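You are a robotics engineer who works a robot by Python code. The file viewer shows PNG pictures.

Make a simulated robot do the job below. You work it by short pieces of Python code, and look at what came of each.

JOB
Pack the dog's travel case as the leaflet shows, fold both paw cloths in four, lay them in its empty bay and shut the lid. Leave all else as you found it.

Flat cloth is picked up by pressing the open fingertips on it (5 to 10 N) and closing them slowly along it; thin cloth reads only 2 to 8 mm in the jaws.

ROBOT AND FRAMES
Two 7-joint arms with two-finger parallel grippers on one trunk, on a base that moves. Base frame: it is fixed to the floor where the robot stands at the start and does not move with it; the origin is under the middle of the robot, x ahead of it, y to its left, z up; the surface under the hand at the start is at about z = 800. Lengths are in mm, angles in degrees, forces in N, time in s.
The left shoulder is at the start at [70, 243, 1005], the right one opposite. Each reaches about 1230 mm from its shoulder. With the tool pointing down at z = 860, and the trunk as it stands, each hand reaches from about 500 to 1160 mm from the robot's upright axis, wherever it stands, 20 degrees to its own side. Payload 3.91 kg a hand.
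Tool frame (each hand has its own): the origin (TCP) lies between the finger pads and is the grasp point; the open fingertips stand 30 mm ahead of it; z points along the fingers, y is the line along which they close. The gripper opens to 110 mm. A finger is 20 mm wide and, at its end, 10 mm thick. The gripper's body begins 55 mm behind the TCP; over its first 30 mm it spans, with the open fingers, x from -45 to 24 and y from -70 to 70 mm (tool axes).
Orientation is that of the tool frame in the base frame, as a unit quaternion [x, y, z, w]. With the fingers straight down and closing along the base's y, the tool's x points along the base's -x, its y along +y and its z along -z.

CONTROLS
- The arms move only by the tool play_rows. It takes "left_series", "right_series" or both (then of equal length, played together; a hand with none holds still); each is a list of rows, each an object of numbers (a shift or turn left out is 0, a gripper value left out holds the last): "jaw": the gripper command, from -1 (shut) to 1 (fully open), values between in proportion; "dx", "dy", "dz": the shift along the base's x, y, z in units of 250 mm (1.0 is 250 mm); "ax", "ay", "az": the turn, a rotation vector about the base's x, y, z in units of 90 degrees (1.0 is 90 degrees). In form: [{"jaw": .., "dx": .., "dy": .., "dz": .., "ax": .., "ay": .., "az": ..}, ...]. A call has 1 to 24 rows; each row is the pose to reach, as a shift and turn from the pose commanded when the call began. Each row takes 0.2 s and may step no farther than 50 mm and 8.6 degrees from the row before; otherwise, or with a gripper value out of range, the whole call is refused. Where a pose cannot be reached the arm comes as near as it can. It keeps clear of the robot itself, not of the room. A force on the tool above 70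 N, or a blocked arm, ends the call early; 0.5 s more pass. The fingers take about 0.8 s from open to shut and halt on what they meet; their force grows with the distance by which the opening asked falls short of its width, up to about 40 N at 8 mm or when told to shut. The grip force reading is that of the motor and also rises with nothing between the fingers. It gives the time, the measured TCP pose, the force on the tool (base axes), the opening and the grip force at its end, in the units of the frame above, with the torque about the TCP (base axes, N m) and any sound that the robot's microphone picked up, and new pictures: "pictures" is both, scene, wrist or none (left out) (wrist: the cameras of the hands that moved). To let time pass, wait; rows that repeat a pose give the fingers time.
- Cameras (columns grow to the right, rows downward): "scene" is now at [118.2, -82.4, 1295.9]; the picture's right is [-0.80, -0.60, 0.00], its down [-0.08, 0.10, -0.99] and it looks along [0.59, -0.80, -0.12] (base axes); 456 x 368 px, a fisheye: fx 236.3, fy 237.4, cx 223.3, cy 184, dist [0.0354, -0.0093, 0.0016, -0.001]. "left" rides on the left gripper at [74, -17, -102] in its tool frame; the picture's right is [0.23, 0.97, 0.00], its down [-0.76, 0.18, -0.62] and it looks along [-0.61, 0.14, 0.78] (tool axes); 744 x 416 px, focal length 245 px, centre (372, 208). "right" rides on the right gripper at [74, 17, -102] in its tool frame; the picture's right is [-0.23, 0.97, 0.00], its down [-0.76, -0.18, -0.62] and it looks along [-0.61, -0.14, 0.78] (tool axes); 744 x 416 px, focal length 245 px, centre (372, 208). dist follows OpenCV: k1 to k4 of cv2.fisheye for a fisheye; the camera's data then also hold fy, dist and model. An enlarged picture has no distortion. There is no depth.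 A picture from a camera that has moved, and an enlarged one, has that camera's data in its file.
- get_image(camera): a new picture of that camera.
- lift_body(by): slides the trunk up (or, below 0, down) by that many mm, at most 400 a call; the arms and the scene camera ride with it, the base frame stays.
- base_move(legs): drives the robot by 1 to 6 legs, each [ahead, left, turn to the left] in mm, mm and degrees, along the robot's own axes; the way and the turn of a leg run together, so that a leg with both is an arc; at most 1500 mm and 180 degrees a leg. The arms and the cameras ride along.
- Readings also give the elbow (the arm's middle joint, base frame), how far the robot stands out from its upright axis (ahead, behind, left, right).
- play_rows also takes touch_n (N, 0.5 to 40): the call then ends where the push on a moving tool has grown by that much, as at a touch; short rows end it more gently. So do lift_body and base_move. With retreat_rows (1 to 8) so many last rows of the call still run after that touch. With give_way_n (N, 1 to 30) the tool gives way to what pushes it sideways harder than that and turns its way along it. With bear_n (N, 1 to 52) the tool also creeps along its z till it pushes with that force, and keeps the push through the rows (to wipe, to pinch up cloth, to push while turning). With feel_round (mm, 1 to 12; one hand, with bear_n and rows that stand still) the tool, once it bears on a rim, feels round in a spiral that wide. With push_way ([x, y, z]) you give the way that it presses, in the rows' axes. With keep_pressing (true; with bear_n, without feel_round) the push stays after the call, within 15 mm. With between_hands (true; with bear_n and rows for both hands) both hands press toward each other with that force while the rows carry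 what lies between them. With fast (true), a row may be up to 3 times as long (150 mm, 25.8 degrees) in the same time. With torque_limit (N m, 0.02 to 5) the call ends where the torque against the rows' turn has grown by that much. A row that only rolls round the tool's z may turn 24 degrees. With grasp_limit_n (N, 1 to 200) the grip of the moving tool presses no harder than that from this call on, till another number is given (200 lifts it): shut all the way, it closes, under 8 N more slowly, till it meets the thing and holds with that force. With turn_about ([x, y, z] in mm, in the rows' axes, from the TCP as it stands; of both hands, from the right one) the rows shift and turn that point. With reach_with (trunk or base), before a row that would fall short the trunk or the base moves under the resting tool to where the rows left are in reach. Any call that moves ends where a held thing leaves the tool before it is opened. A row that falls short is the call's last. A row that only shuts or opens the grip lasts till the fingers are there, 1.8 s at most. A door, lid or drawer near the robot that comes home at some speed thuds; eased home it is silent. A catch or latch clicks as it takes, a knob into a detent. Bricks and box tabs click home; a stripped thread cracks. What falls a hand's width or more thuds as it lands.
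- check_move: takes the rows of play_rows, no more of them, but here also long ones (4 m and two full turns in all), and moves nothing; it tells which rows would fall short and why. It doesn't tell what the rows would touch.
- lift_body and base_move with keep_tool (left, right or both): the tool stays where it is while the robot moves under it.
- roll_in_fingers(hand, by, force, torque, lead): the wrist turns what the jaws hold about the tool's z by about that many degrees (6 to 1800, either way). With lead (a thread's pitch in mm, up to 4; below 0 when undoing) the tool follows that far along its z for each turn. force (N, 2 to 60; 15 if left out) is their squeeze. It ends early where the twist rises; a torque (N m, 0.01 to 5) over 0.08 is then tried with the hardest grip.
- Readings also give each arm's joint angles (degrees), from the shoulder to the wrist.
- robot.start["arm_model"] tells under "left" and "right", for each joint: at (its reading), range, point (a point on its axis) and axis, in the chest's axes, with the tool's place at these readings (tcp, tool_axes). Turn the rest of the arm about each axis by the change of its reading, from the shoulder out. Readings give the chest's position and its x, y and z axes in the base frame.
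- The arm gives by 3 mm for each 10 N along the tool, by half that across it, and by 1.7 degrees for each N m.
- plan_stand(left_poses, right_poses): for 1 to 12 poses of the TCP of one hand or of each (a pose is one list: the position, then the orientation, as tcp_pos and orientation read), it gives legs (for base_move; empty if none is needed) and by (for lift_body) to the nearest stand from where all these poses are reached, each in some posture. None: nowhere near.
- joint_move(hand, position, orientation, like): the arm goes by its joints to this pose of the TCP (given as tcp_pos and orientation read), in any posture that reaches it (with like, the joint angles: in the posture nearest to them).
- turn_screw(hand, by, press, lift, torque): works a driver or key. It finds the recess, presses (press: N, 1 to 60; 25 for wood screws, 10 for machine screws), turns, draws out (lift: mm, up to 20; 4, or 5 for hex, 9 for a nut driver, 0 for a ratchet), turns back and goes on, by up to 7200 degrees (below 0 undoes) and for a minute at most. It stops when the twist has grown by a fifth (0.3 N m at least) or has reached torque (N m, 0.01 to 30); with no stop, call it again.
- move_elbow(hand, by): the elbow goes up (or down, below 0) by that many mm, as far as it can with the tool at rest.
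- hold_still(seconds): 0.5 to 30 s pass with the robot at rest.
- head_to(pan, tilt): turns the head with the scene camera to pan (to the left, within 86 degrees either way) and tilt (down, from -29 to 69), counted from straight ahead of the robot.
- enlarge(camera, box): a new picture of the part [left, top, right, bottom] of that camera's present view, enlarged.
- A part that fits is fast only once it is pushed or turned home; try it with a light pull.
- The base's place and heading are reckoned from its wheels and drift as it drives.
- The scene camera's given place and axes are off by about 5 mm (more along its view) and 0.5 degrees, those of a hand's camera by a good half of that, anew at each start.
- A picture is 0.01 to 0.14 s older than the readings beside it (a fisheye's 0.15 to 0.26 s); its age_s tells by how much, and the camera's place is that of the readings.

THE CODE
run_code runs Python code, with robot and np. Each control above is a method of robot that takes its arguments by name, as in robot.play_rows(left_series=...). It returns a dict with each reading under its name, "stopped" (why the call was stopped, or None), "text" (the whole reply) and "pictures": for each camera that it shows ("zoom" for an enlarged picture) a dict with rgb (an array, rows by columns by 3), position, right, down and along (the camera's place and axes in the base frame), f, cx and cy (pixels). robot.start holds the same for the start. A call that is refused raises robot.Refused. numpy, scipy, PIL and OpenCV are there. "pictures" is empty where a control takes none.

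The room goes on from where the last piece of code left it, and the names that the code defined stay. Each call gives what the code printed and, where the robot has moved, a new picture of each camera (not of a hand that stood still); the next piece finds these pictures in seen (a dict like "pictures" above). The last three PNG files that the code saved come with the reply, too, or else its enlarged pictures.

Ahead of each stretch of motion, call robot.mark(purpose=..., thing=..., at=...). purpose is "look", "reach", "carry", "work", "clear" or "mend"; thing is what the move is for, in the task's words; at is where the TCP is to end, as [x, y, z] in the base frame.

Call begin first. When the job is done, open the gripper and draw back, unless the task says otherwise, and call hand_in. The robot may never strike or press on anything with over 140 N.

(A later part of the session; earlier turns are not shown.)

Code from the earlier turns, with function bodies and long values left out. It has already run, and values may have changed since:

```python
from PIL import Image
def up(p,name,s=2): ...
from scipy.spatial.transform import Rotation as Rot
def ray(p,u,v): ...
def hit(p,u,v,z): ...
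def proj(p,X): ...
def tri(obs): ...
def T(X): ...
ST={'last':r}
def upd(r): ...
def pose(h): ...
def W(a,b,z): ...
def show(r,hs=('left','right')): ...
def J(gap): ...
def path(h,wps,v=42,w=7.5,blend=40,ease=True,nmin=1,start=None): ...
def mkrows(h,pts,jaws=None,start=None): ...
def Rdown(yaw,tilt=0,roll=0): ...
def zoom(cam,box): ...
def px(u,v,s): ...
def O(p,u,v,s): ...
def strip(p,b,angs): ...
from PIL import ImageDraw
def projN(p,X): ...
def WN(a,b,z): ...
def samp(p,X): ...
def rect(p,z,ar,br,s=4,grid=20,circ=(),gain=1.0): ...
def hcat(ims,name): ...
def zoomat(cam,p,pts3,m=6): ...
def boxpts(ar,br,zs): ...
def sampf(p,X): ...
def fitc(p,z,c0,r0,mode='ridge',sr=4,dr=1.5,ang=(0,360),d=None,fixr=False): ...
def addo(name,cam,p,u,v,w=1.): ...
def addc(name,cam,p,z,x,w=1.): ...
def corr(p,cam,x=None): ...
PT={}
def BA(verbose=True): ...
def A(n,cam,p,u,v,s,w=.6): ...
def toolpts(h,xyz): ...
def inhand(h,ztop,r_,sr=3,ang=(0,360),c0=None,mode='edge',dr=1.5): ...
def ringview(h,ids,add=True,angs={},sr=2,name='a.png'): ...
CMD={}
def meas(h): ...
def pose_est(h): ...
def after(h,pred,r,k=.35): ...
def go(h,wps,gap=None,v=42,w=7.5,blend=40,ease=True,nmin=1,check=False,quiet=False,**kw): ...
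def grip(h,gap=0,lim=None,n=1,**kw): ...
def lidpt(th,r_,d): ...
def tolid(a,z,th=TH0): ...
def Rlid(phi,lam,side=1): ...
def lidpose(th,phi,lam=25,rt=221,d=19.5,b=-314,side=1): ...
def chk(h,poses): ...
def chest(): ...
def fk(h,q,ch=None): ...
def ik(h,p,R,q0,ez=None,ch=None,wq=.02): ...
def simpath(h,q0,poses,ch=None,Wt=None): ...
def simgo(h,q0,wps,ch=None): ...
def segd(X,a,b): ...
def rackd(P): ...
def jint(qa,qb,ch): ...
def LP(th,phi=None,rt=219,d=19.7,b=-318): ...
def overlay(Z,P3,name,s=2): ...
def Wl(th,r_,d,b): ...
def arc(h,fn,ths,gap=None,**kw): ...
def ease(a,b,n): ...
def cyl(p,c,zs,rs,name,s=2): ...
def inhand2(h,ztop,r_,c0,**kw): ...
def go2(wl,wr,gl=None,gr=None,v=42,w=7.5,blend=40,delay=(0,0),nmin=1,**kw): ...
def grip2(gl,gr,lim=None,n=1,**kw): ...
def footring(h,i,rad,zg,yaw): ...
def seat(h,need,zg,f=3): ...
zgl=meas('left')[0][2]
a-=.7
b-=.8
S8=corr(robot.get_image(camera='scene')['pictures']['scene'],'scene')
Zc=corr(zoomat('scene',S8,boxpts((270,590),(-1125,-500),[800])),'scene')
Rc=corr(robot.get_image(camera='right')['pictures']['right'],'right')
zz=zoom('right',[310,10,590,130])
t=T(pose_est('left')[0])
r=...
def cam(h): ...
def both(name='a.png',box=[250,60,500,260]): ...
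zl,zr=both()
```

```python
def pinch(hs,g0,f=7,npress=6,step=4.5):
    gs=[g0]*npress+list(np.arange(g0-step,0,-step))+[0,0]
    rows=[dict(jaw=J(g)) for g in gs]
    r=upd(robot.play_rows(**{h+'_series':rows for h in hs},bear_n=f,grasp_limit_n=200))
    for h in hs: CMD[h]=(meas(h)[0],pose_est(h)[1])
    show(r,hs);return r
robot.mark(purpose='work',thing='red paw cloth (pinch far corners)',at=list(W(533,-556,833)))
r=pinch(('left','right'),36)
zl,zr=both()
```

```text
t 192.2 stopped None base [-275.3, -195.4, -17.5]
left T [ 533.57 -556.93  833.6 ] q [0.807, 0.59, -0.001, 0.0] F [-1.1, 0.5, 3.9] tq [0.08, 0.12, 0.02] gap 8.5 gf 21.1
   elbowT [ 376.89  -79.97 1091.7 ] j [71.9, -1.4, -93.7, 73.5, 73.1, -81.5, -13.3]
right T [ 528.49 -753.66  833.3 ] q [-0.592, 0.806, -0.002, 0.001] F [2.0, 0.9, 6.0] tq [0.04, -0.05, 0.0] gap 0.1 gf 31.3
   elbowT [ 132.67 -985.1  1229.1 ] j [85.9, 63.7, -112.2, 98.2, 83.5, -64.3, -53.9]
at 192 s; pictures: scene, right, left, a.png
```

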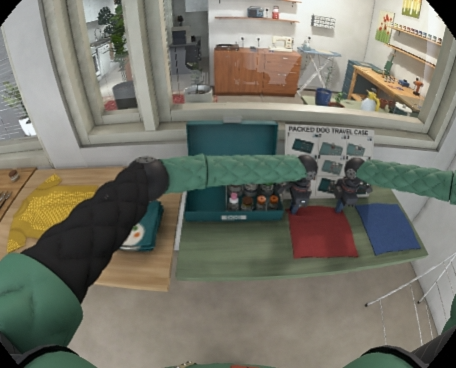

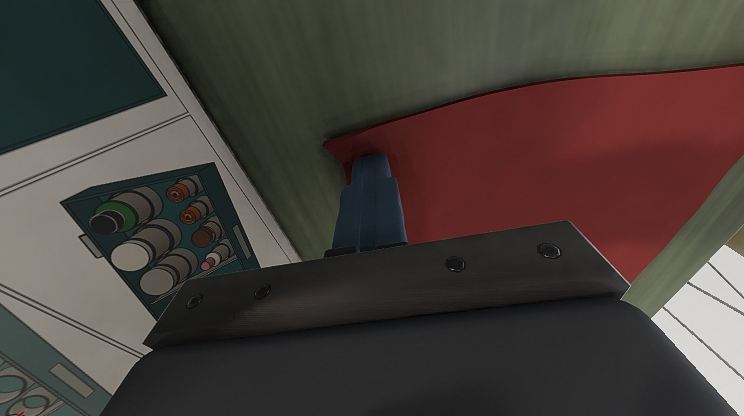

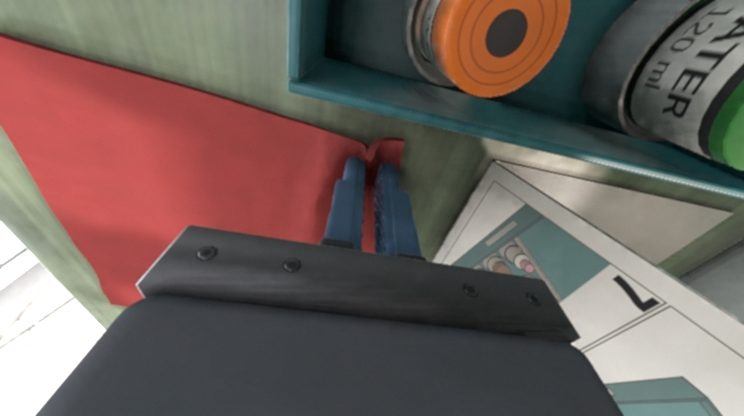

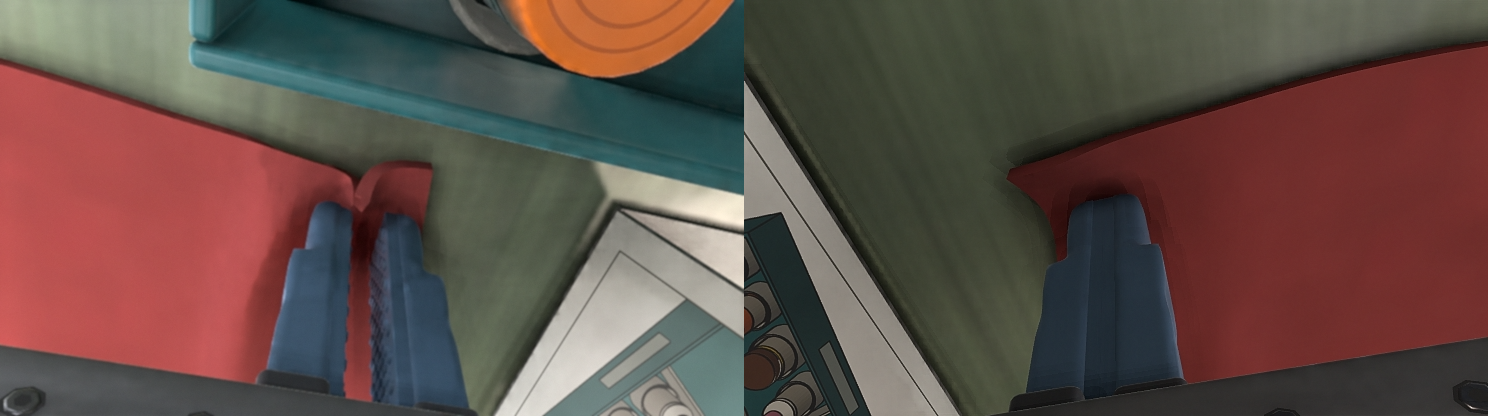

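```python
robot.mark(purpose='mend',thing='red paw cloth (far right corner)',at=list(W(522,-755,846)))
t=T(pose_est('right')[0])
r=go('right',[(W(t[0],t[1],848),None),(W(t[0]-4,t[1],848),None)],gap=lambda s:0 if s<.9 else 50,v=8,nmin=6,blend=0)
r=grip('right',50)
zl=corr(zoom('left',[310,120,430,190]),'left');zr=corr(zoom('right',[280,80,480,230]),'right')
up(zl,'a.png',2)
S8=cam('scene');Zc=corr(zoomat('scene',S8,boxpts((270,590),(-810,-500),[800])),'scene')
hcat([rect(Zc,805,(270,600),(-810,-500),s=2.2),rect(zr,805,(470,590),(-810,-700),s=6,grid=10,gain=1.3)],'b.png')
```

```text
t 193.8 stopped None base [-275.3, -195.4, -17.5]
right T [ 521.39 -754.75  845.5 ] q [-0.589, 0.808, 0.002, 0.002] F [0.3, 0.0, -0.1] tq [-0.01, 0.01, 0.01] gap 50.3 gf 0.2
   elbowT [ 124.85 -989.24 1234.5 ] j [86.5, 64.6, -111.6, 99.3, 83.8, -65.5, -53.3]
t 194.0 stopped None base [-275.3, -195.4, -17.5]
right T [ 521.39 -754.75  845.6 ] q [-0.589, 0.808, 0.002, 0.002] F [0.1, -1.1, -0.5] tq [-0.01, -0.01, 0.01] gap 50.3 gf 0.0
   elbowT [ 124.85 -989.24 1234.5 ] j [86.5, 64.6, -111.6, 99.3, 83.8, -65.5, -53.4]
at 194 s; pictures: scene, right, a.png, b.png
```

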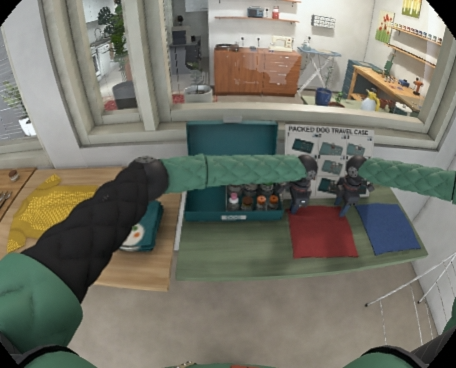

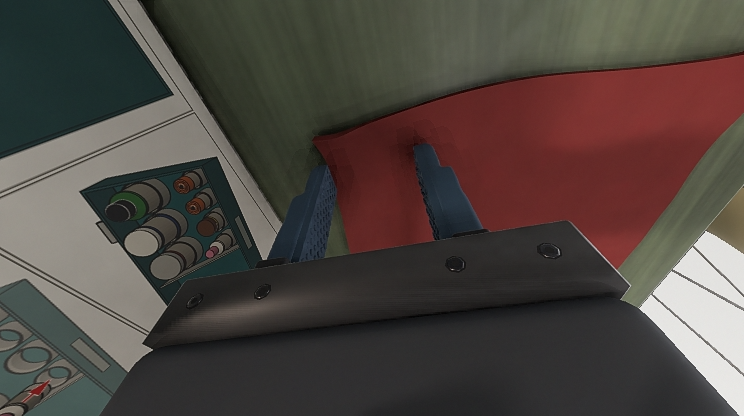

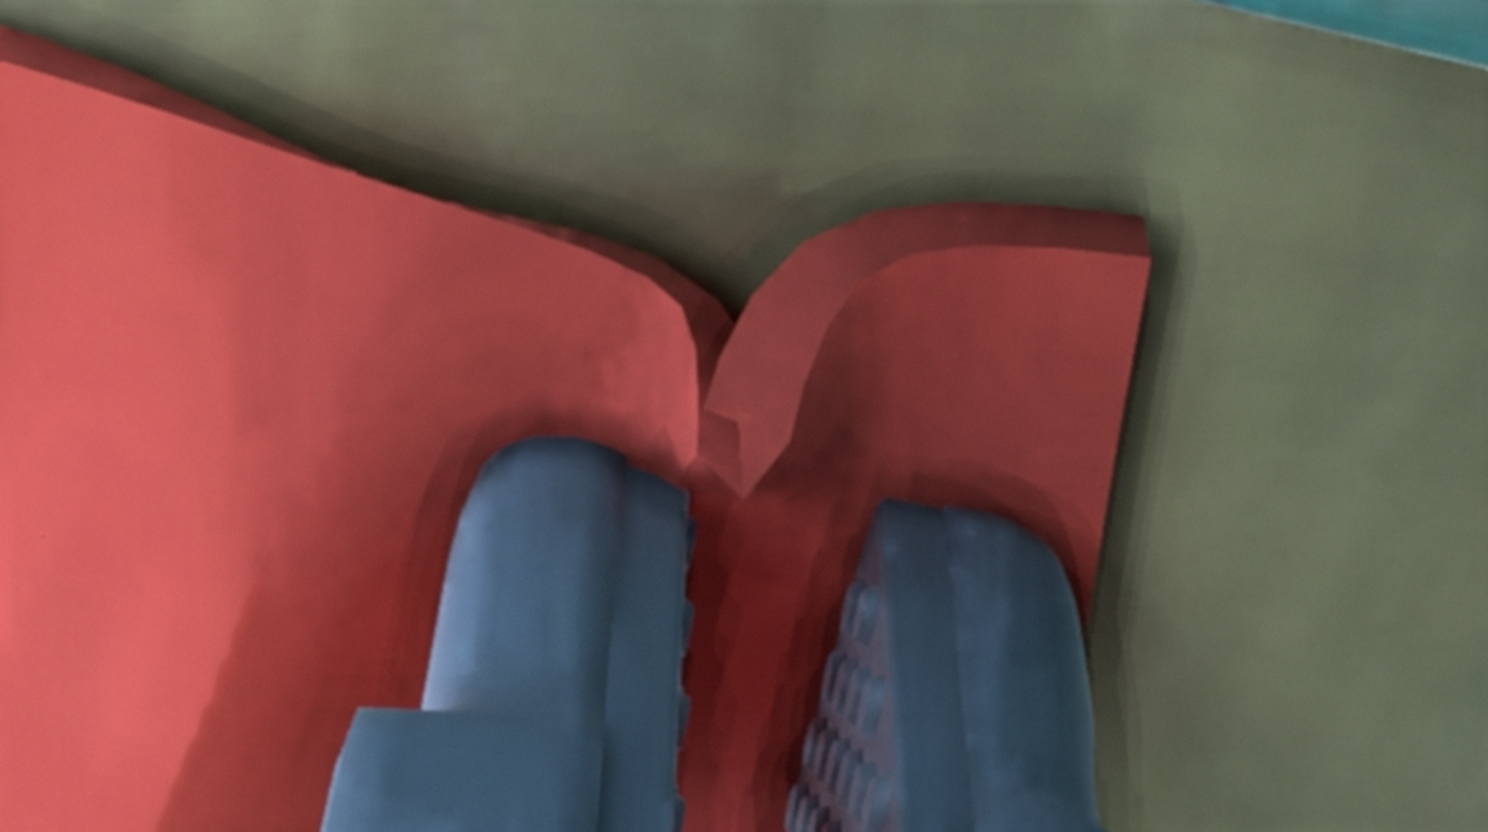

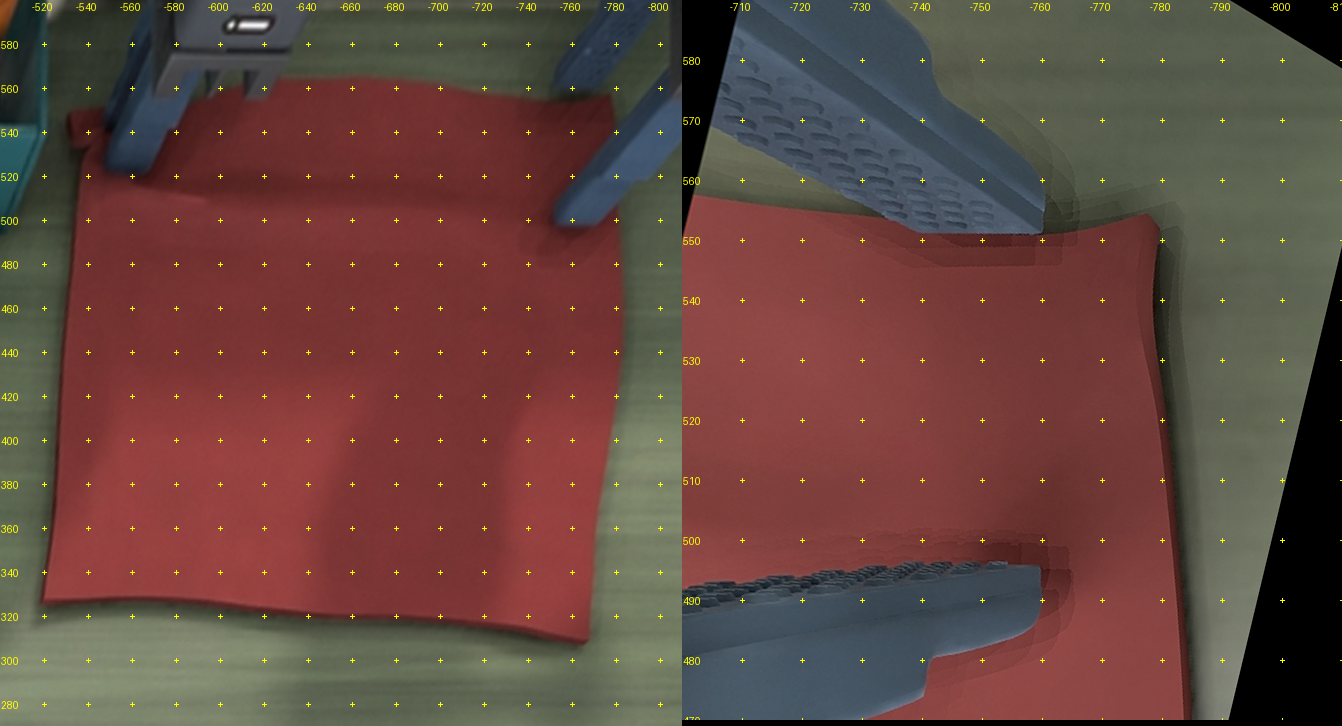

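```python
r=go('right',[(W(518,-753,839),Rdown(90))],v=8)
r=pinch(('right',),50,f=8,npress=4,step=4.5)
zr=corr(zoom('right',[280,80,480,230]),'right');up(zr,'a.png',2)
```

```text
t 194.8 stopped None base [-275.3, -195.4, -17.5]
right T [ 519.53 -750.51  838.2 ] q [-0.594, 0.805, 0.0, -0.002] F [0.1, 0.2, -0.6] tq [-0.02, 0.01, -0.03] gap 50.3 gf 0.0
   elbowT [ 129.84 -987.77 1228.3 ] j [86.0, 64.4, -111.8, 99.6, 83.0, -65.3, -53.1]
t 203.3 stopped None base [-275.3, -195.4, -17.5]
right T [ 520.52 -751.67  833.4 ] q [-0.592, 0.806, 0.0, 0.003] F [2.3, 1.2, 7.8] tq [0.05, -0.07, -0.02] gap 6.5 gf 9.1
   elbowT [ 126.62 -989.21 1224.6 ] j [85.3, 64.4, -111.4, 99.3, 82.7, -64.4, -53.3]
at 203 s; pictures: scene, right, a.png
```

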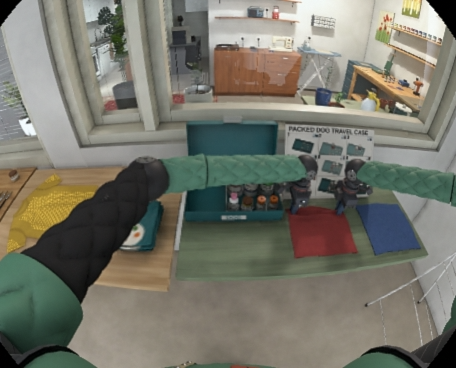

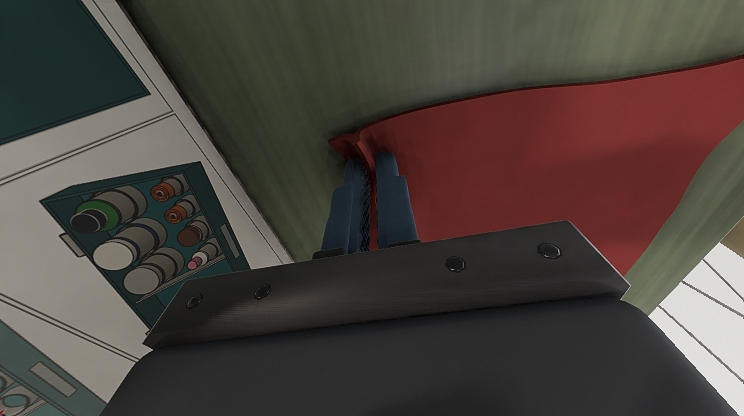

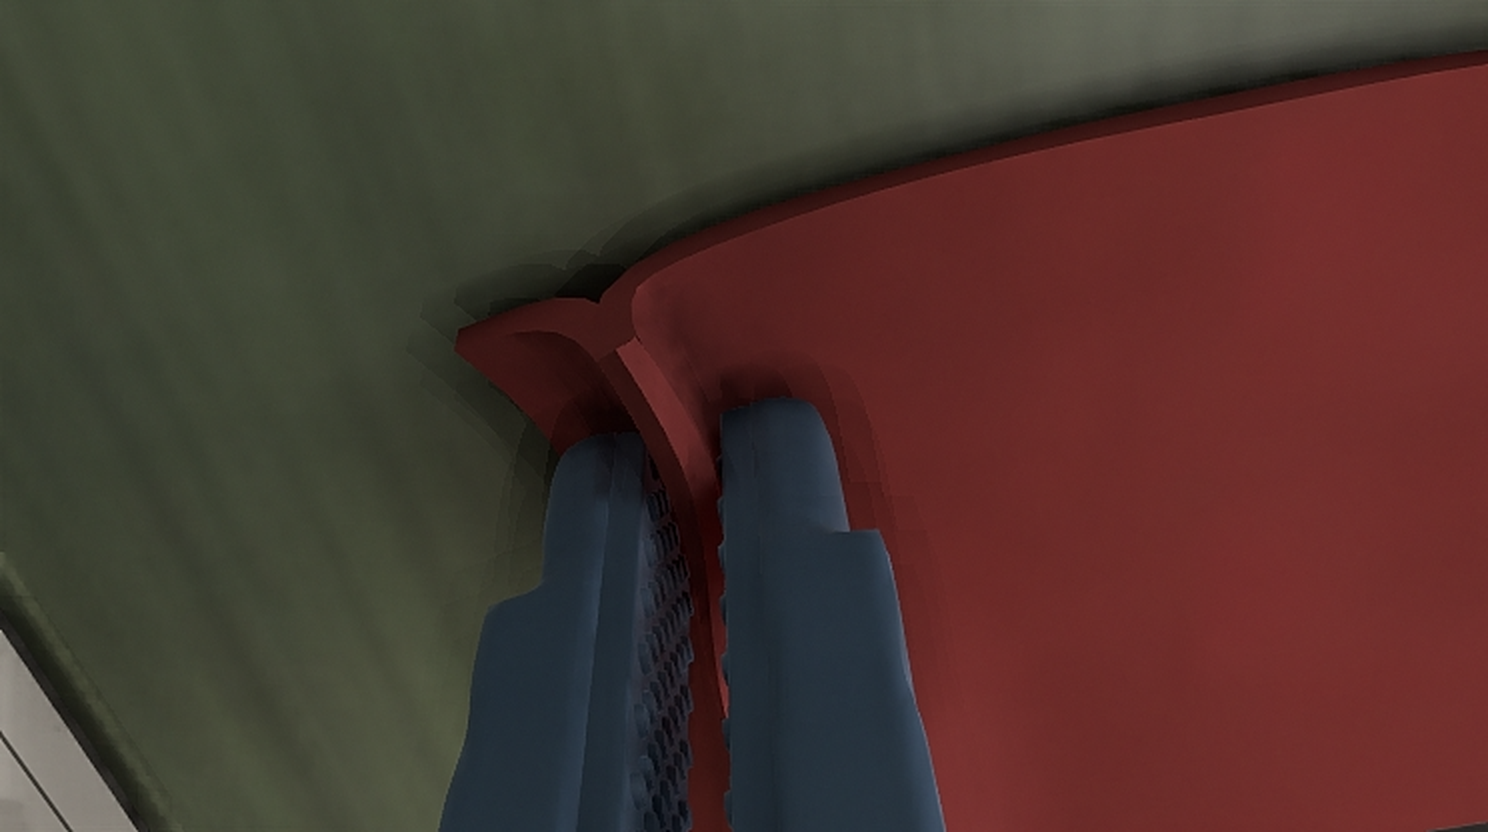

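```python
def top(ar,br,name='a.png',z=805,s=3,extra=()):
    S=cam('scene');Zc=corr(zoomat('scene',S,boxpts(ar,br,[z])),'scene')
    hcat([rect(Zc,z,ar,br,s=s,gain=1.15)]+[rect(cam(h),z,ar,br,s=s,gain=1.15) for h in extra],name);return Zc
Zc=top((270,600),(-810,-490),s=2.3,extra=('left',))
rect(cam('right'),805,(270,600),(-810,-490),s=2.3).save('b.png')
print(ST['last']['right_grasp_force'],robot.get_image(camera='right')['text'])
```

```text
9.1 taken
at 203 s; pictures: a.png, b.png
```

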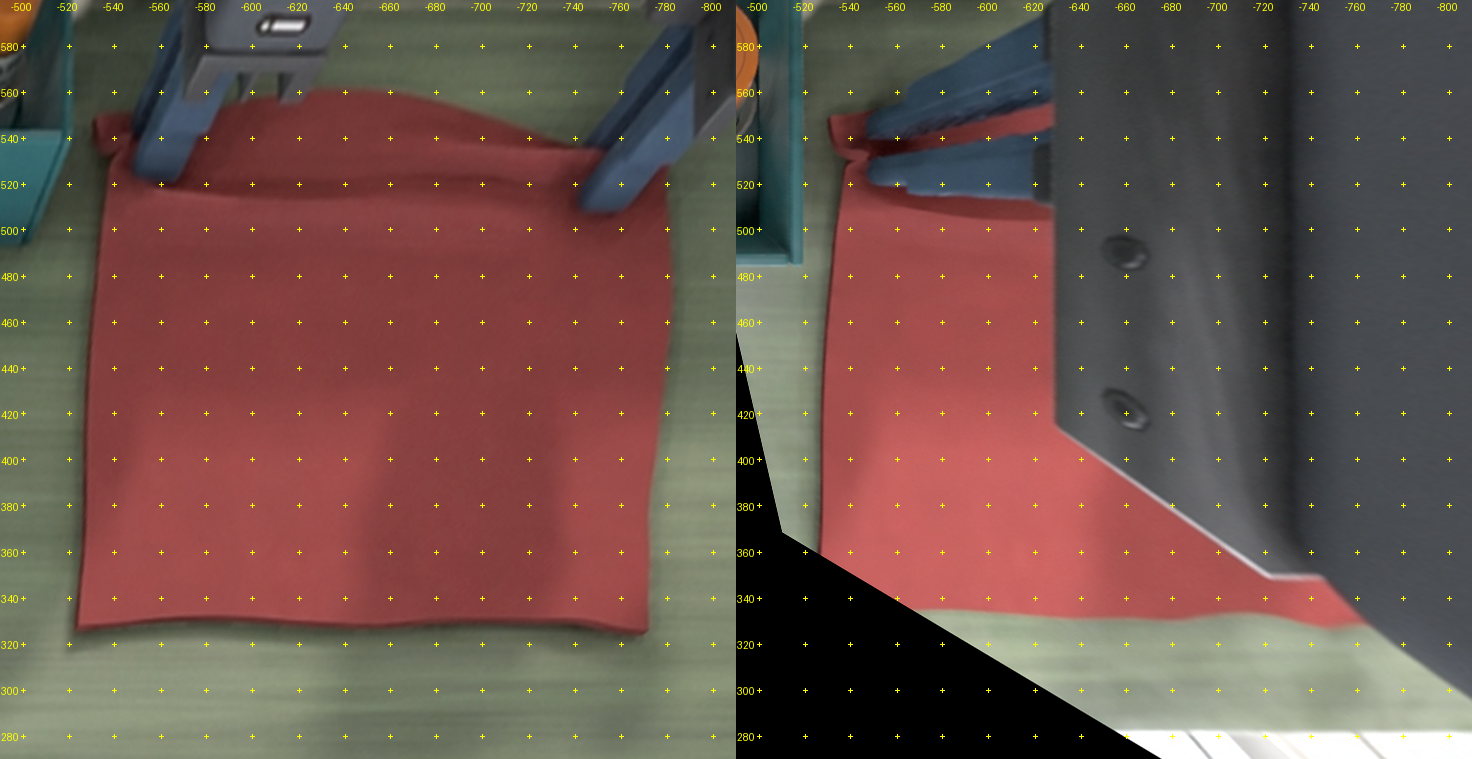

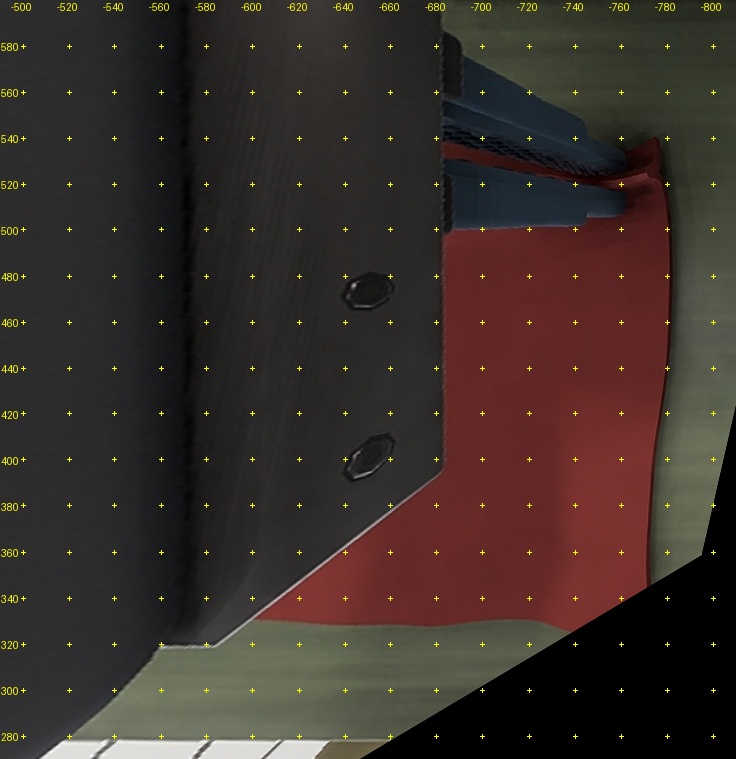

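```python
def foldpts(h,end,height,tilt,n=20,zend=822):
    p0,R0_=pose_est(h);tip0=p0+R0_.apply([0,0,30]);e=W(end[0],end[1],zend)
    d=e-tip0;d[2]=0;u=d/np.linalg.norm(d);axis=np.cross([0,0,1.],u);out=[]
    for s in ease(0,1,n):
        th=np.pi*s;f=.5-.5*np.cos(th)
        tip=tip0+d*f+np.array([0,0,height*np.sin(th)+(zend-tip0[2])*f])
        R=Rot.from_rotvec(axis*np.radians(tilt)*np.clip((s-.15)/.7,0,1))*R0_
        out.append((tip-R.apply([0,0,30]),R,s))
    return out
def play(pts,gap=None,**kw):
    r=upd(robot.play_rows(**{h+'_series':mkrows(h,p,gap,start=pose_est(h)) for h,p in pts.items()},**kw))
    for h,p in pts.items(): after(h,p[-1][:2],r)
    show(r,tuple(pts));return r
pl=foldpts('left',(372,-549),75,35);pr=foldpts('right',(375,-744),70,35)
print(T(pl[-1][1].apply([0,0,1])),T(pl[-1][0]),T(pr[-1][0]))
print(robot.check_move(left_series=mkrows('left',pl,start=pose_est('left')),right_series=mkrows('right',pr,start=pose_est('right')))['text'])
robot.mark(purpose='work',thing='red paw cloth (first fold)',at=list(pl[-1][0]))
r=play({'left':pl,'right':pr},gap=0)
Zc=top((270,600),(-810,-490),s=3)
zl,zr=both('b.png',[150,40,600,290])
```

```text
[ 0.57 -0.03 -0.82] [ 354.8  -548.11  846.56] [ 357.84 -743.06  846.59]
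every row is in reach
t 208.5 stopped None base [-275.3, -195.4, -17.5]
left T [ 354.05 -547.26  844.8 ] q [0.769, 0.563, 0.166, 0.252] F [-0.4, -0.7, 1.4] tq [-0.02, 0.06, 0.0] gap 2.3 gf 40.1
   elbowT [ 387.64  -76.47 1112.  ] j [75.4, -1.0, -109.0, 105.9, 36.8, -89.7, 25.9]
right T [ 356.79 -743.52  844.1 ] q [-0.567, 0.767, -0.251, 0.164] F [0.5, 1.3, 0.0] tq [0.06, 0.03, 0.03] gap 5.7 gf 5.4
   elbowT [  -62.2  -1049.79  1228.7 ] j [79.4, 85.0, -116.5, 129.2, 24.3, -47.5, -16.4]
at 209 s; pictures: scene, right, left, a.png, b.png
```

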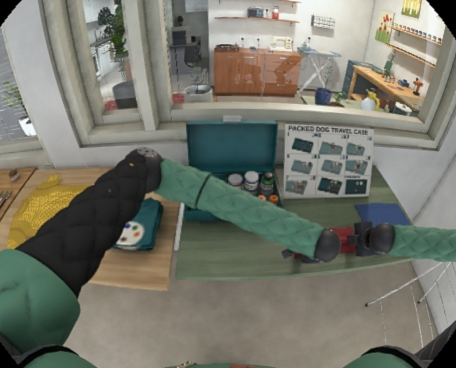

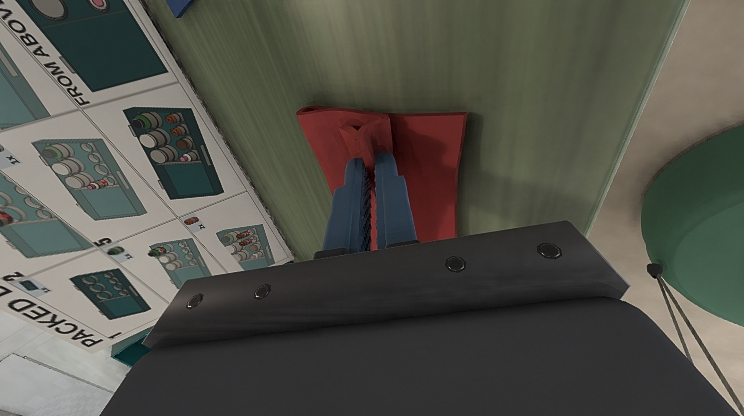

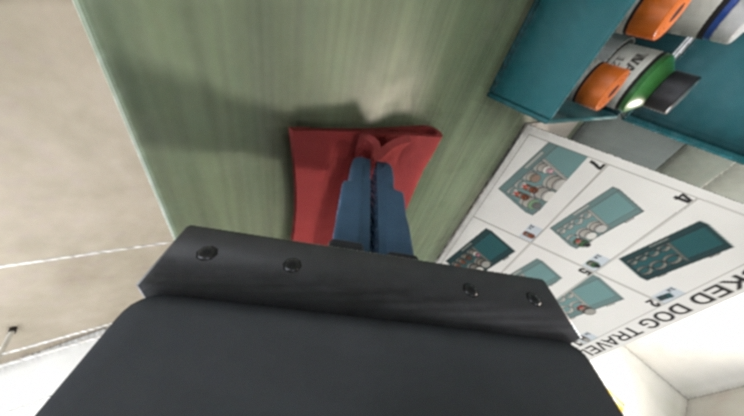

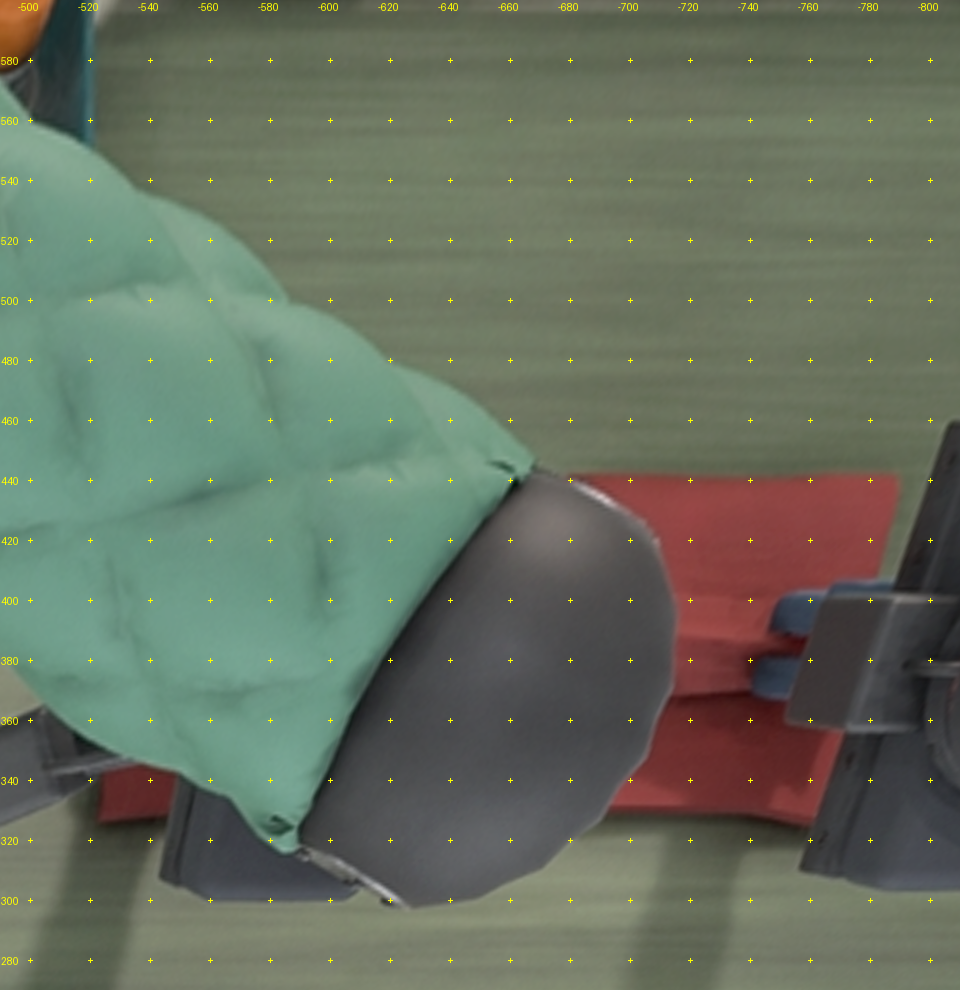

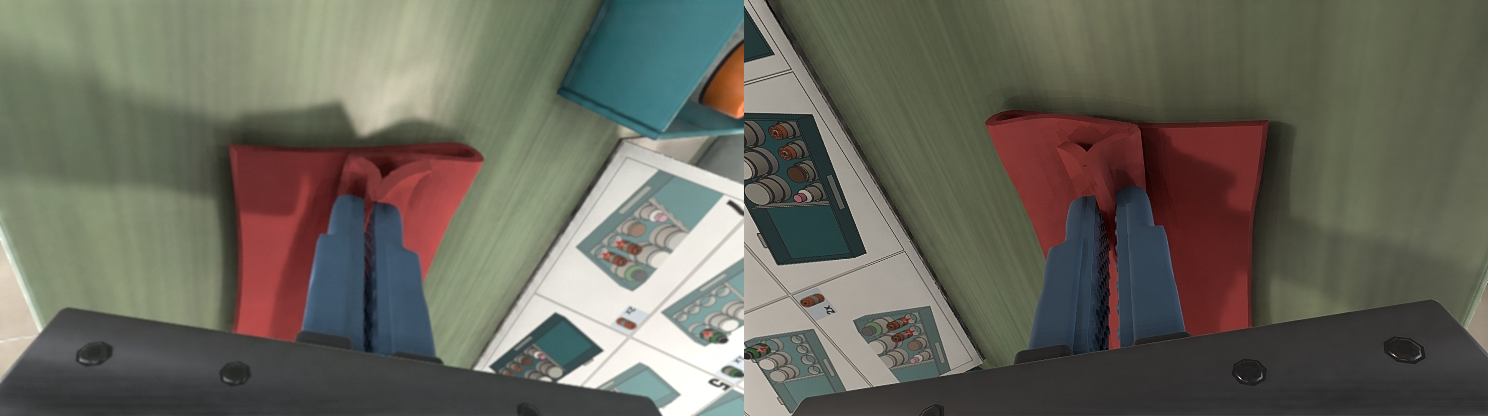

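```python
zl=corr(zoom('left',[320,110,450,190]),'left');zr=corr(zoom('right',[290,95,420,180]),'right')
up(zl,'a.png',2);up(zr,'b.png',2)
def side(p,b,ar,zr_,s=8):
    aa=np.arange(ar[0],ar[1],1/s);zz=np.arange(zr_[1],zr_[0],-1/s)
    im=Image.fromarray(np.clip(255*(samp(p,WN(aa[None,:],np.array(float(b)),zz[:,None]))/255.)**(1/1.4),0,255).astype(np.uint8));d=ImageDraw.Draw(im)
    for a in range(int(ar[0]),int(ar[1]),10):
        d.text(((a-ar[0])*s,1),str(a),fill=(255,255,0))
        for z in range(int(zr_[0]),int(zr_[1]),10): x,y=(a-ar[0])*s,(zr_[1]-z)*s;d.ellipse([x-1,y-1,x+1,y+1],fill=(255,255,0))
    for z in range(int(zr_[0]),int(zr_[1]),10): d.text((1,(zr_[1]-z)*s-10),str(z),fill=(255,255,0))
    return im
hcat([side(cam('left'),-525,(320,450),(790,850),5.5),side(cam('right'),-773,(320,450),(790,850),5.5)],'c.png')
```

```text
at 209 s; pictures: a.png, b.png, c.png
```

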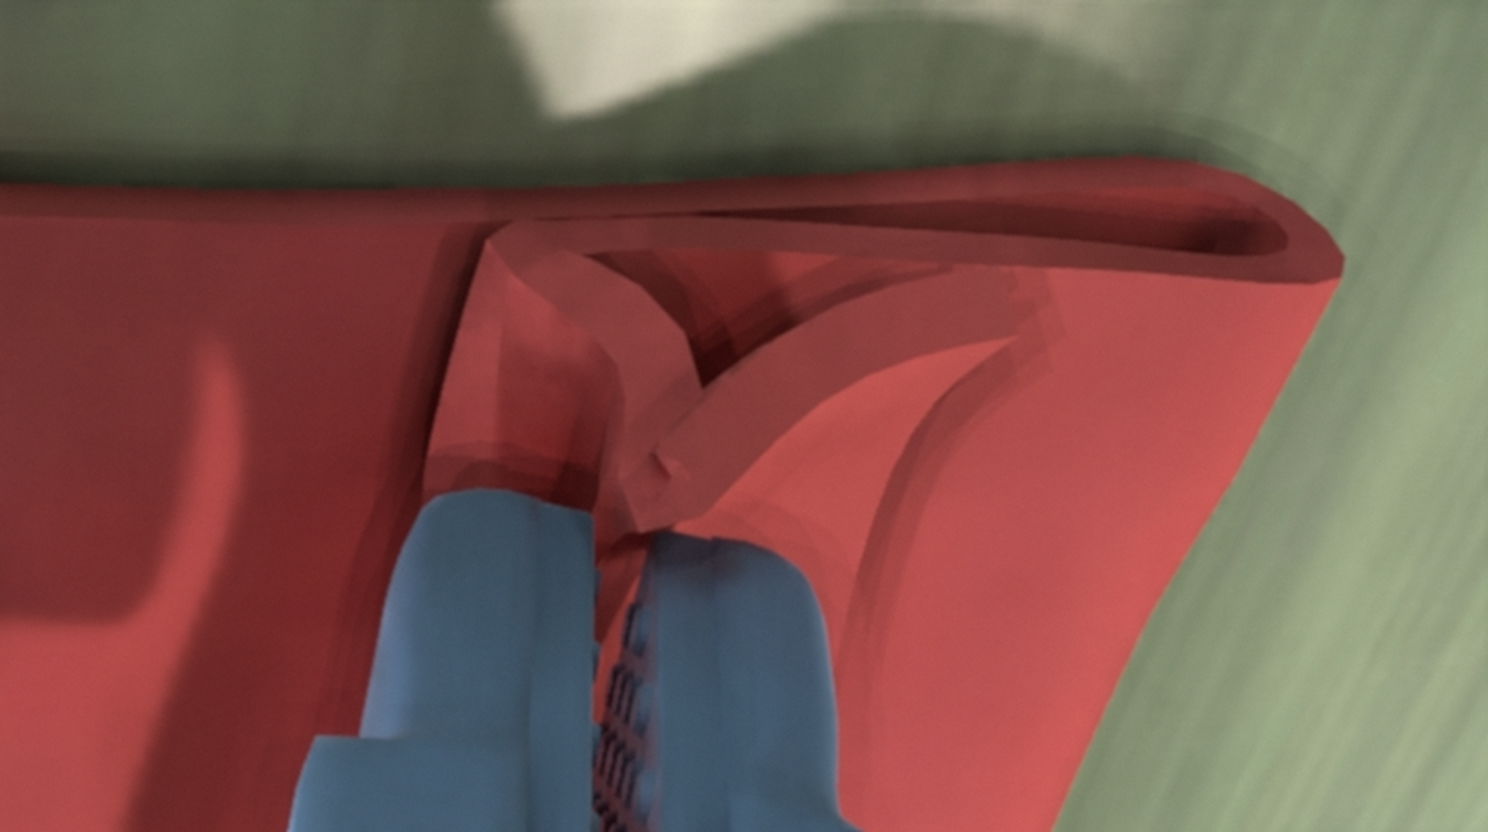

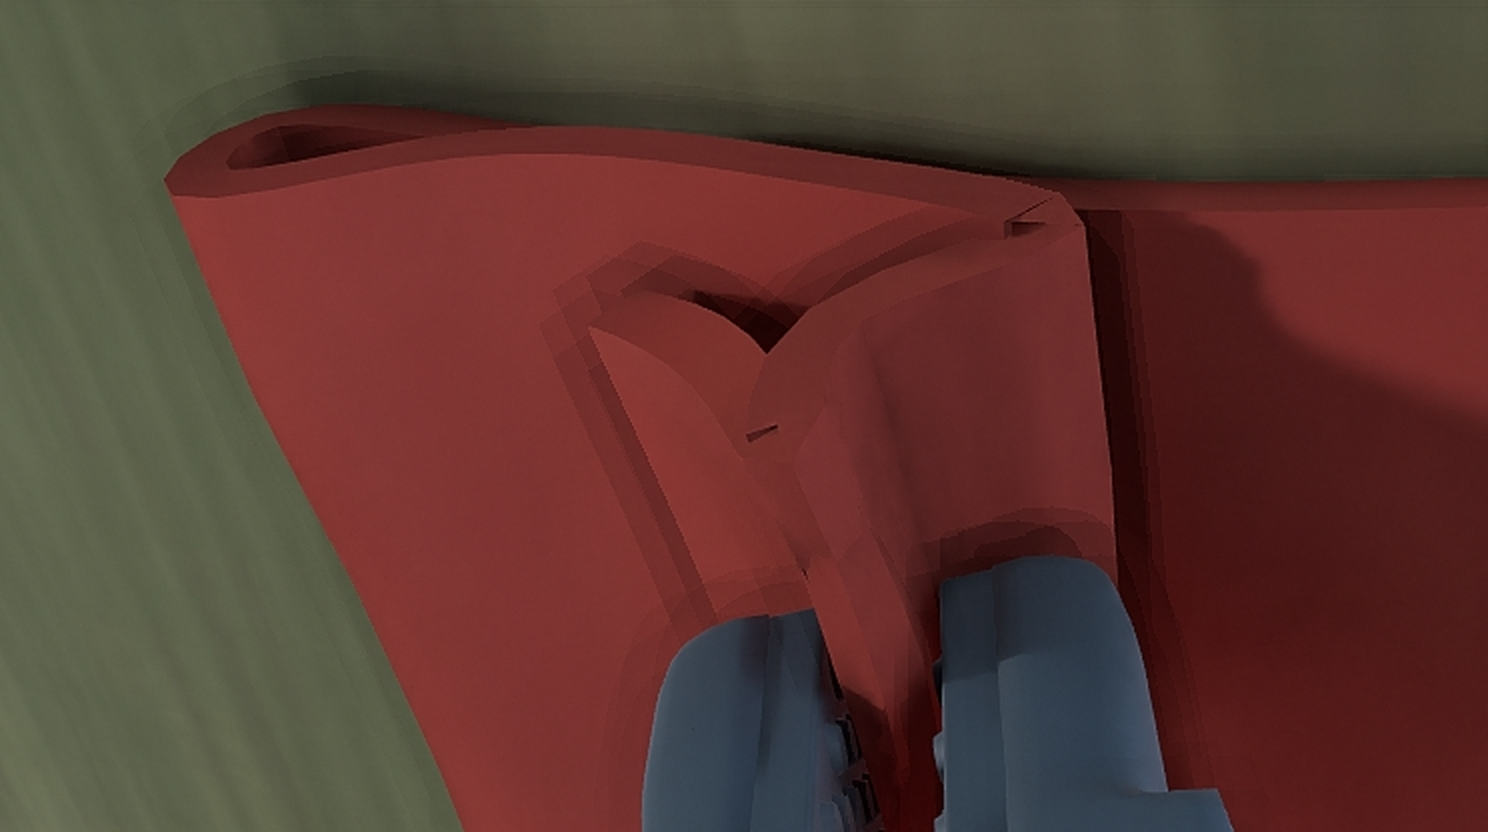

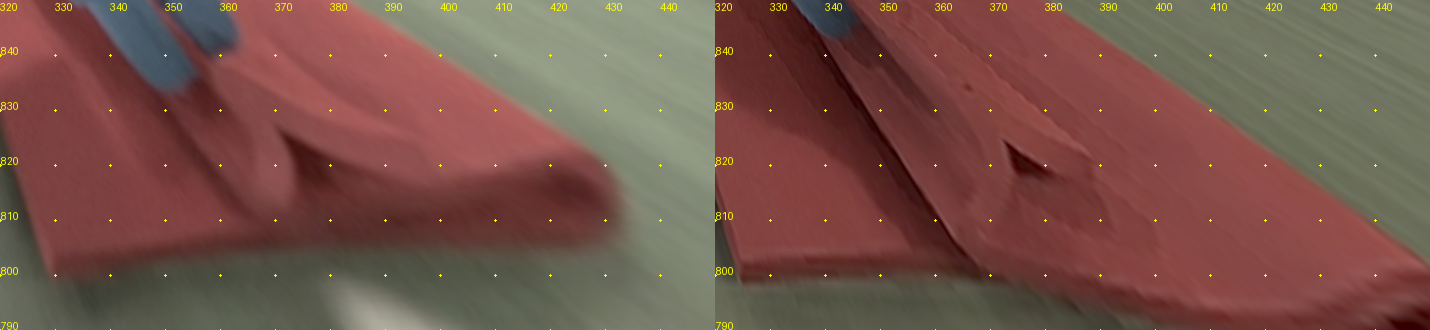

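```python
def rel(h,da,db,dz): return pose_est(h)[0]+W(da,db,dz)
robot.mark(purpose='clear',thing='red paw cloth (lay the hem down)',at=list(rel('left',-35,0,45)))
wl=[(rel('left',-17,0,1),None),(rel('left',-24,0,6),None),(rel('left',-32,0,18),None),(rel('left',-38,0,50),None)]
wr=[(rel('right',-17,0,1),None),(rel('right',-24,0,6),None),(rel('right',-32,0,18),None),(rel('right',-38,0,50),None)]
g=lambda s:0 if s<=1 else 30
r=go2(wl,wr,gl=g,gr=g,v=6,blend=0)
zl,zr=both('b.png',[150,20,600,270])
hcat([rect(cam('left'),808,(290,470),(-660,-500),s=4,grid=10),rect(cam('right'),808,(290,470),(-810,-640),s=4,grid=10)],'a.png')
```

```text
t 211.7 stopped None base [-275.3, -195.4, -17.5]
left T [ 316.19 -547.25  896.2 ] q [0.769, 0.563, 0.166, 0.252] F [0.1, -0.1, 0.0] tq [-0.02, -0.01, 0.02] gap 30.1 gf 0.1
   elbowT [ 387.38  -80.65 1132.5 ] j [77.2, -1.7, -106.3, 111.6, 39.6, -95.3, 27.9]
right T [ 318.34 -743.59  893.  ] q [-0.564, 0.769, -0.251, 0.165] F [-0.9, 0.6, 0.1] tq [-0.01, 0.02, 0.03] gap 29.4 gf 0.1
   elbowT [ -119.14 -1056.1   1241.2 ] j [80.3, 91.5, -113.5, 135.9, 28.2, -50.5, -21.0]
at 212 s; pictures: scene, right, left, b.png, a.png
```

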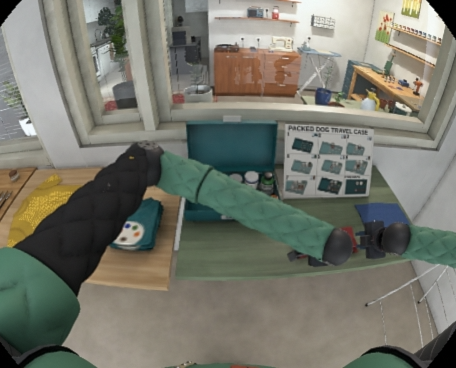

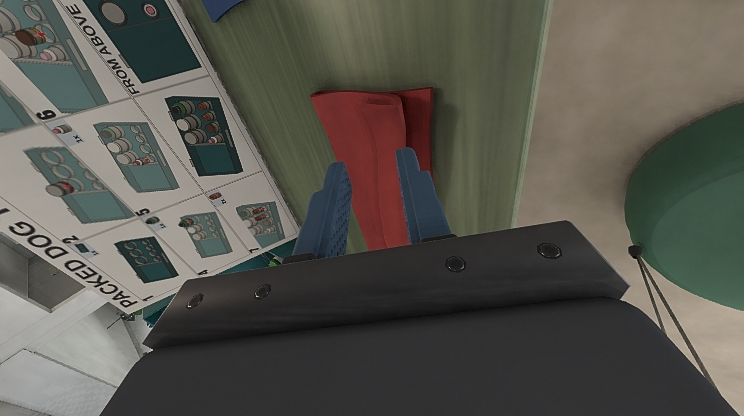

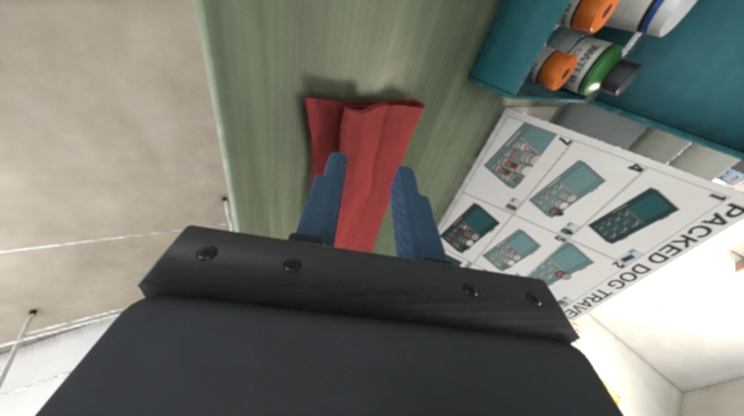

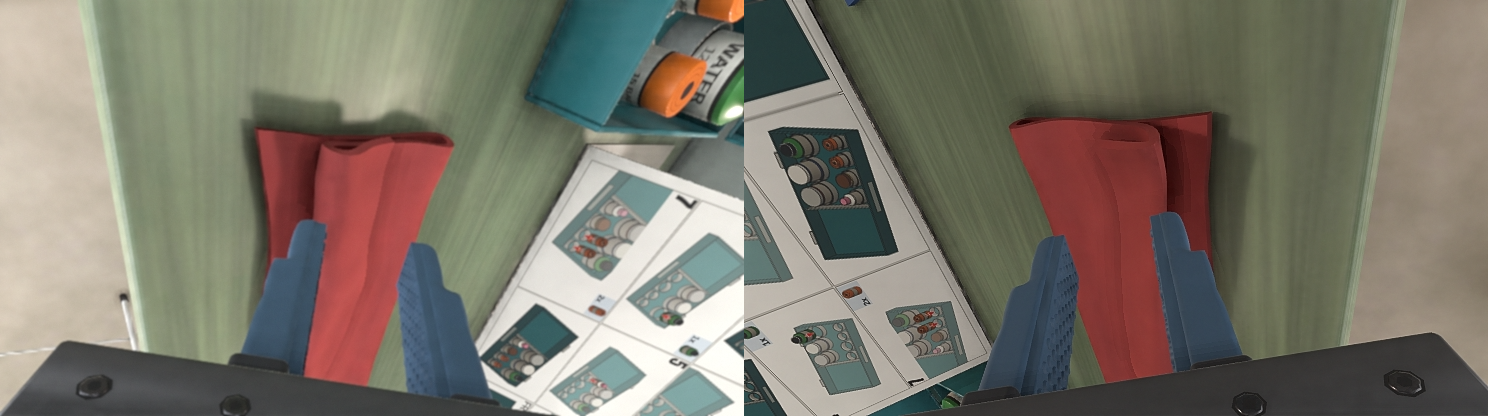

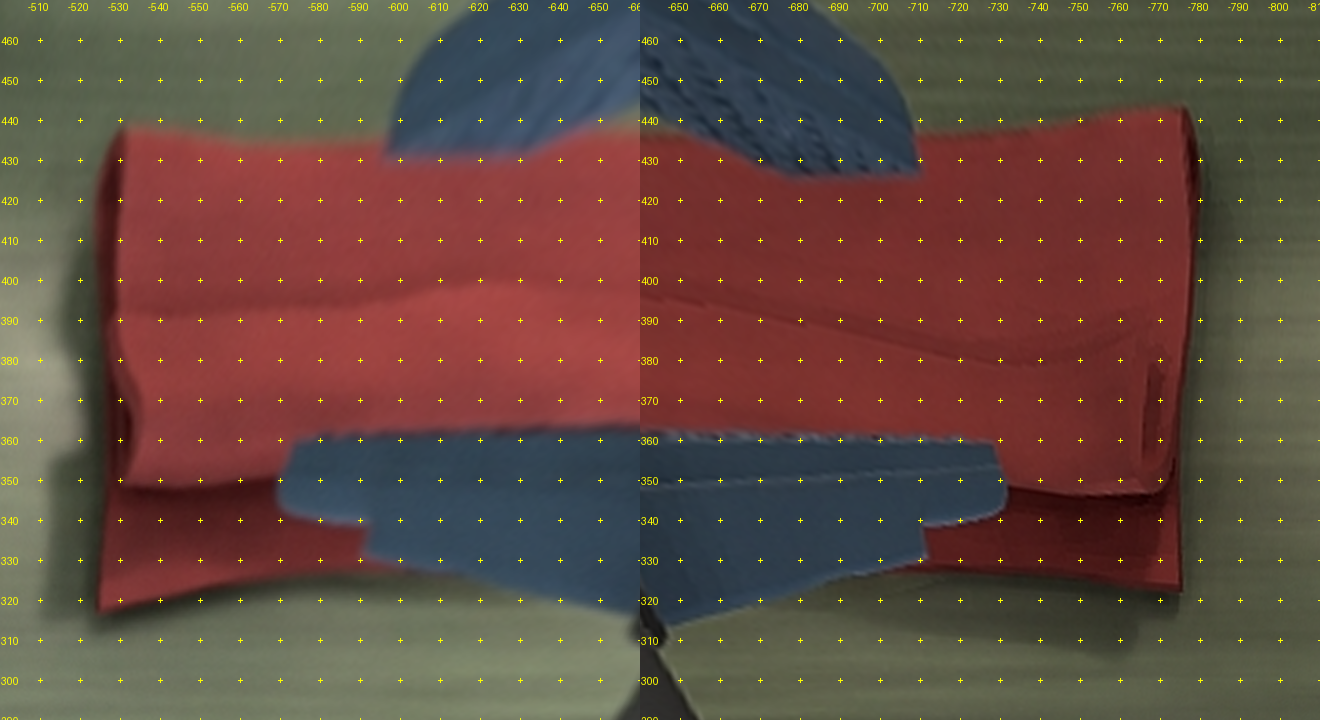

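```python
zl=corr(zoom('left',[295,80,435,150]),'left');zr=corr(zoom('right',[305,70,445,140]),'right')
up(zl,'a.png',2);up(zr,'b.png',2)
hcat([side(zl,-525.5,(310,450),(790,840),5),side(zr,-774,(310,450),(790,840),5)],'c.png')
print(T(zl['position']),T(zr['position']))
```

```text
[ 245.38 -465.22  968.18] [ 247.25 -815.98  968.1 ]
at 212 s; pictures: a.png, b.png, c.png
```

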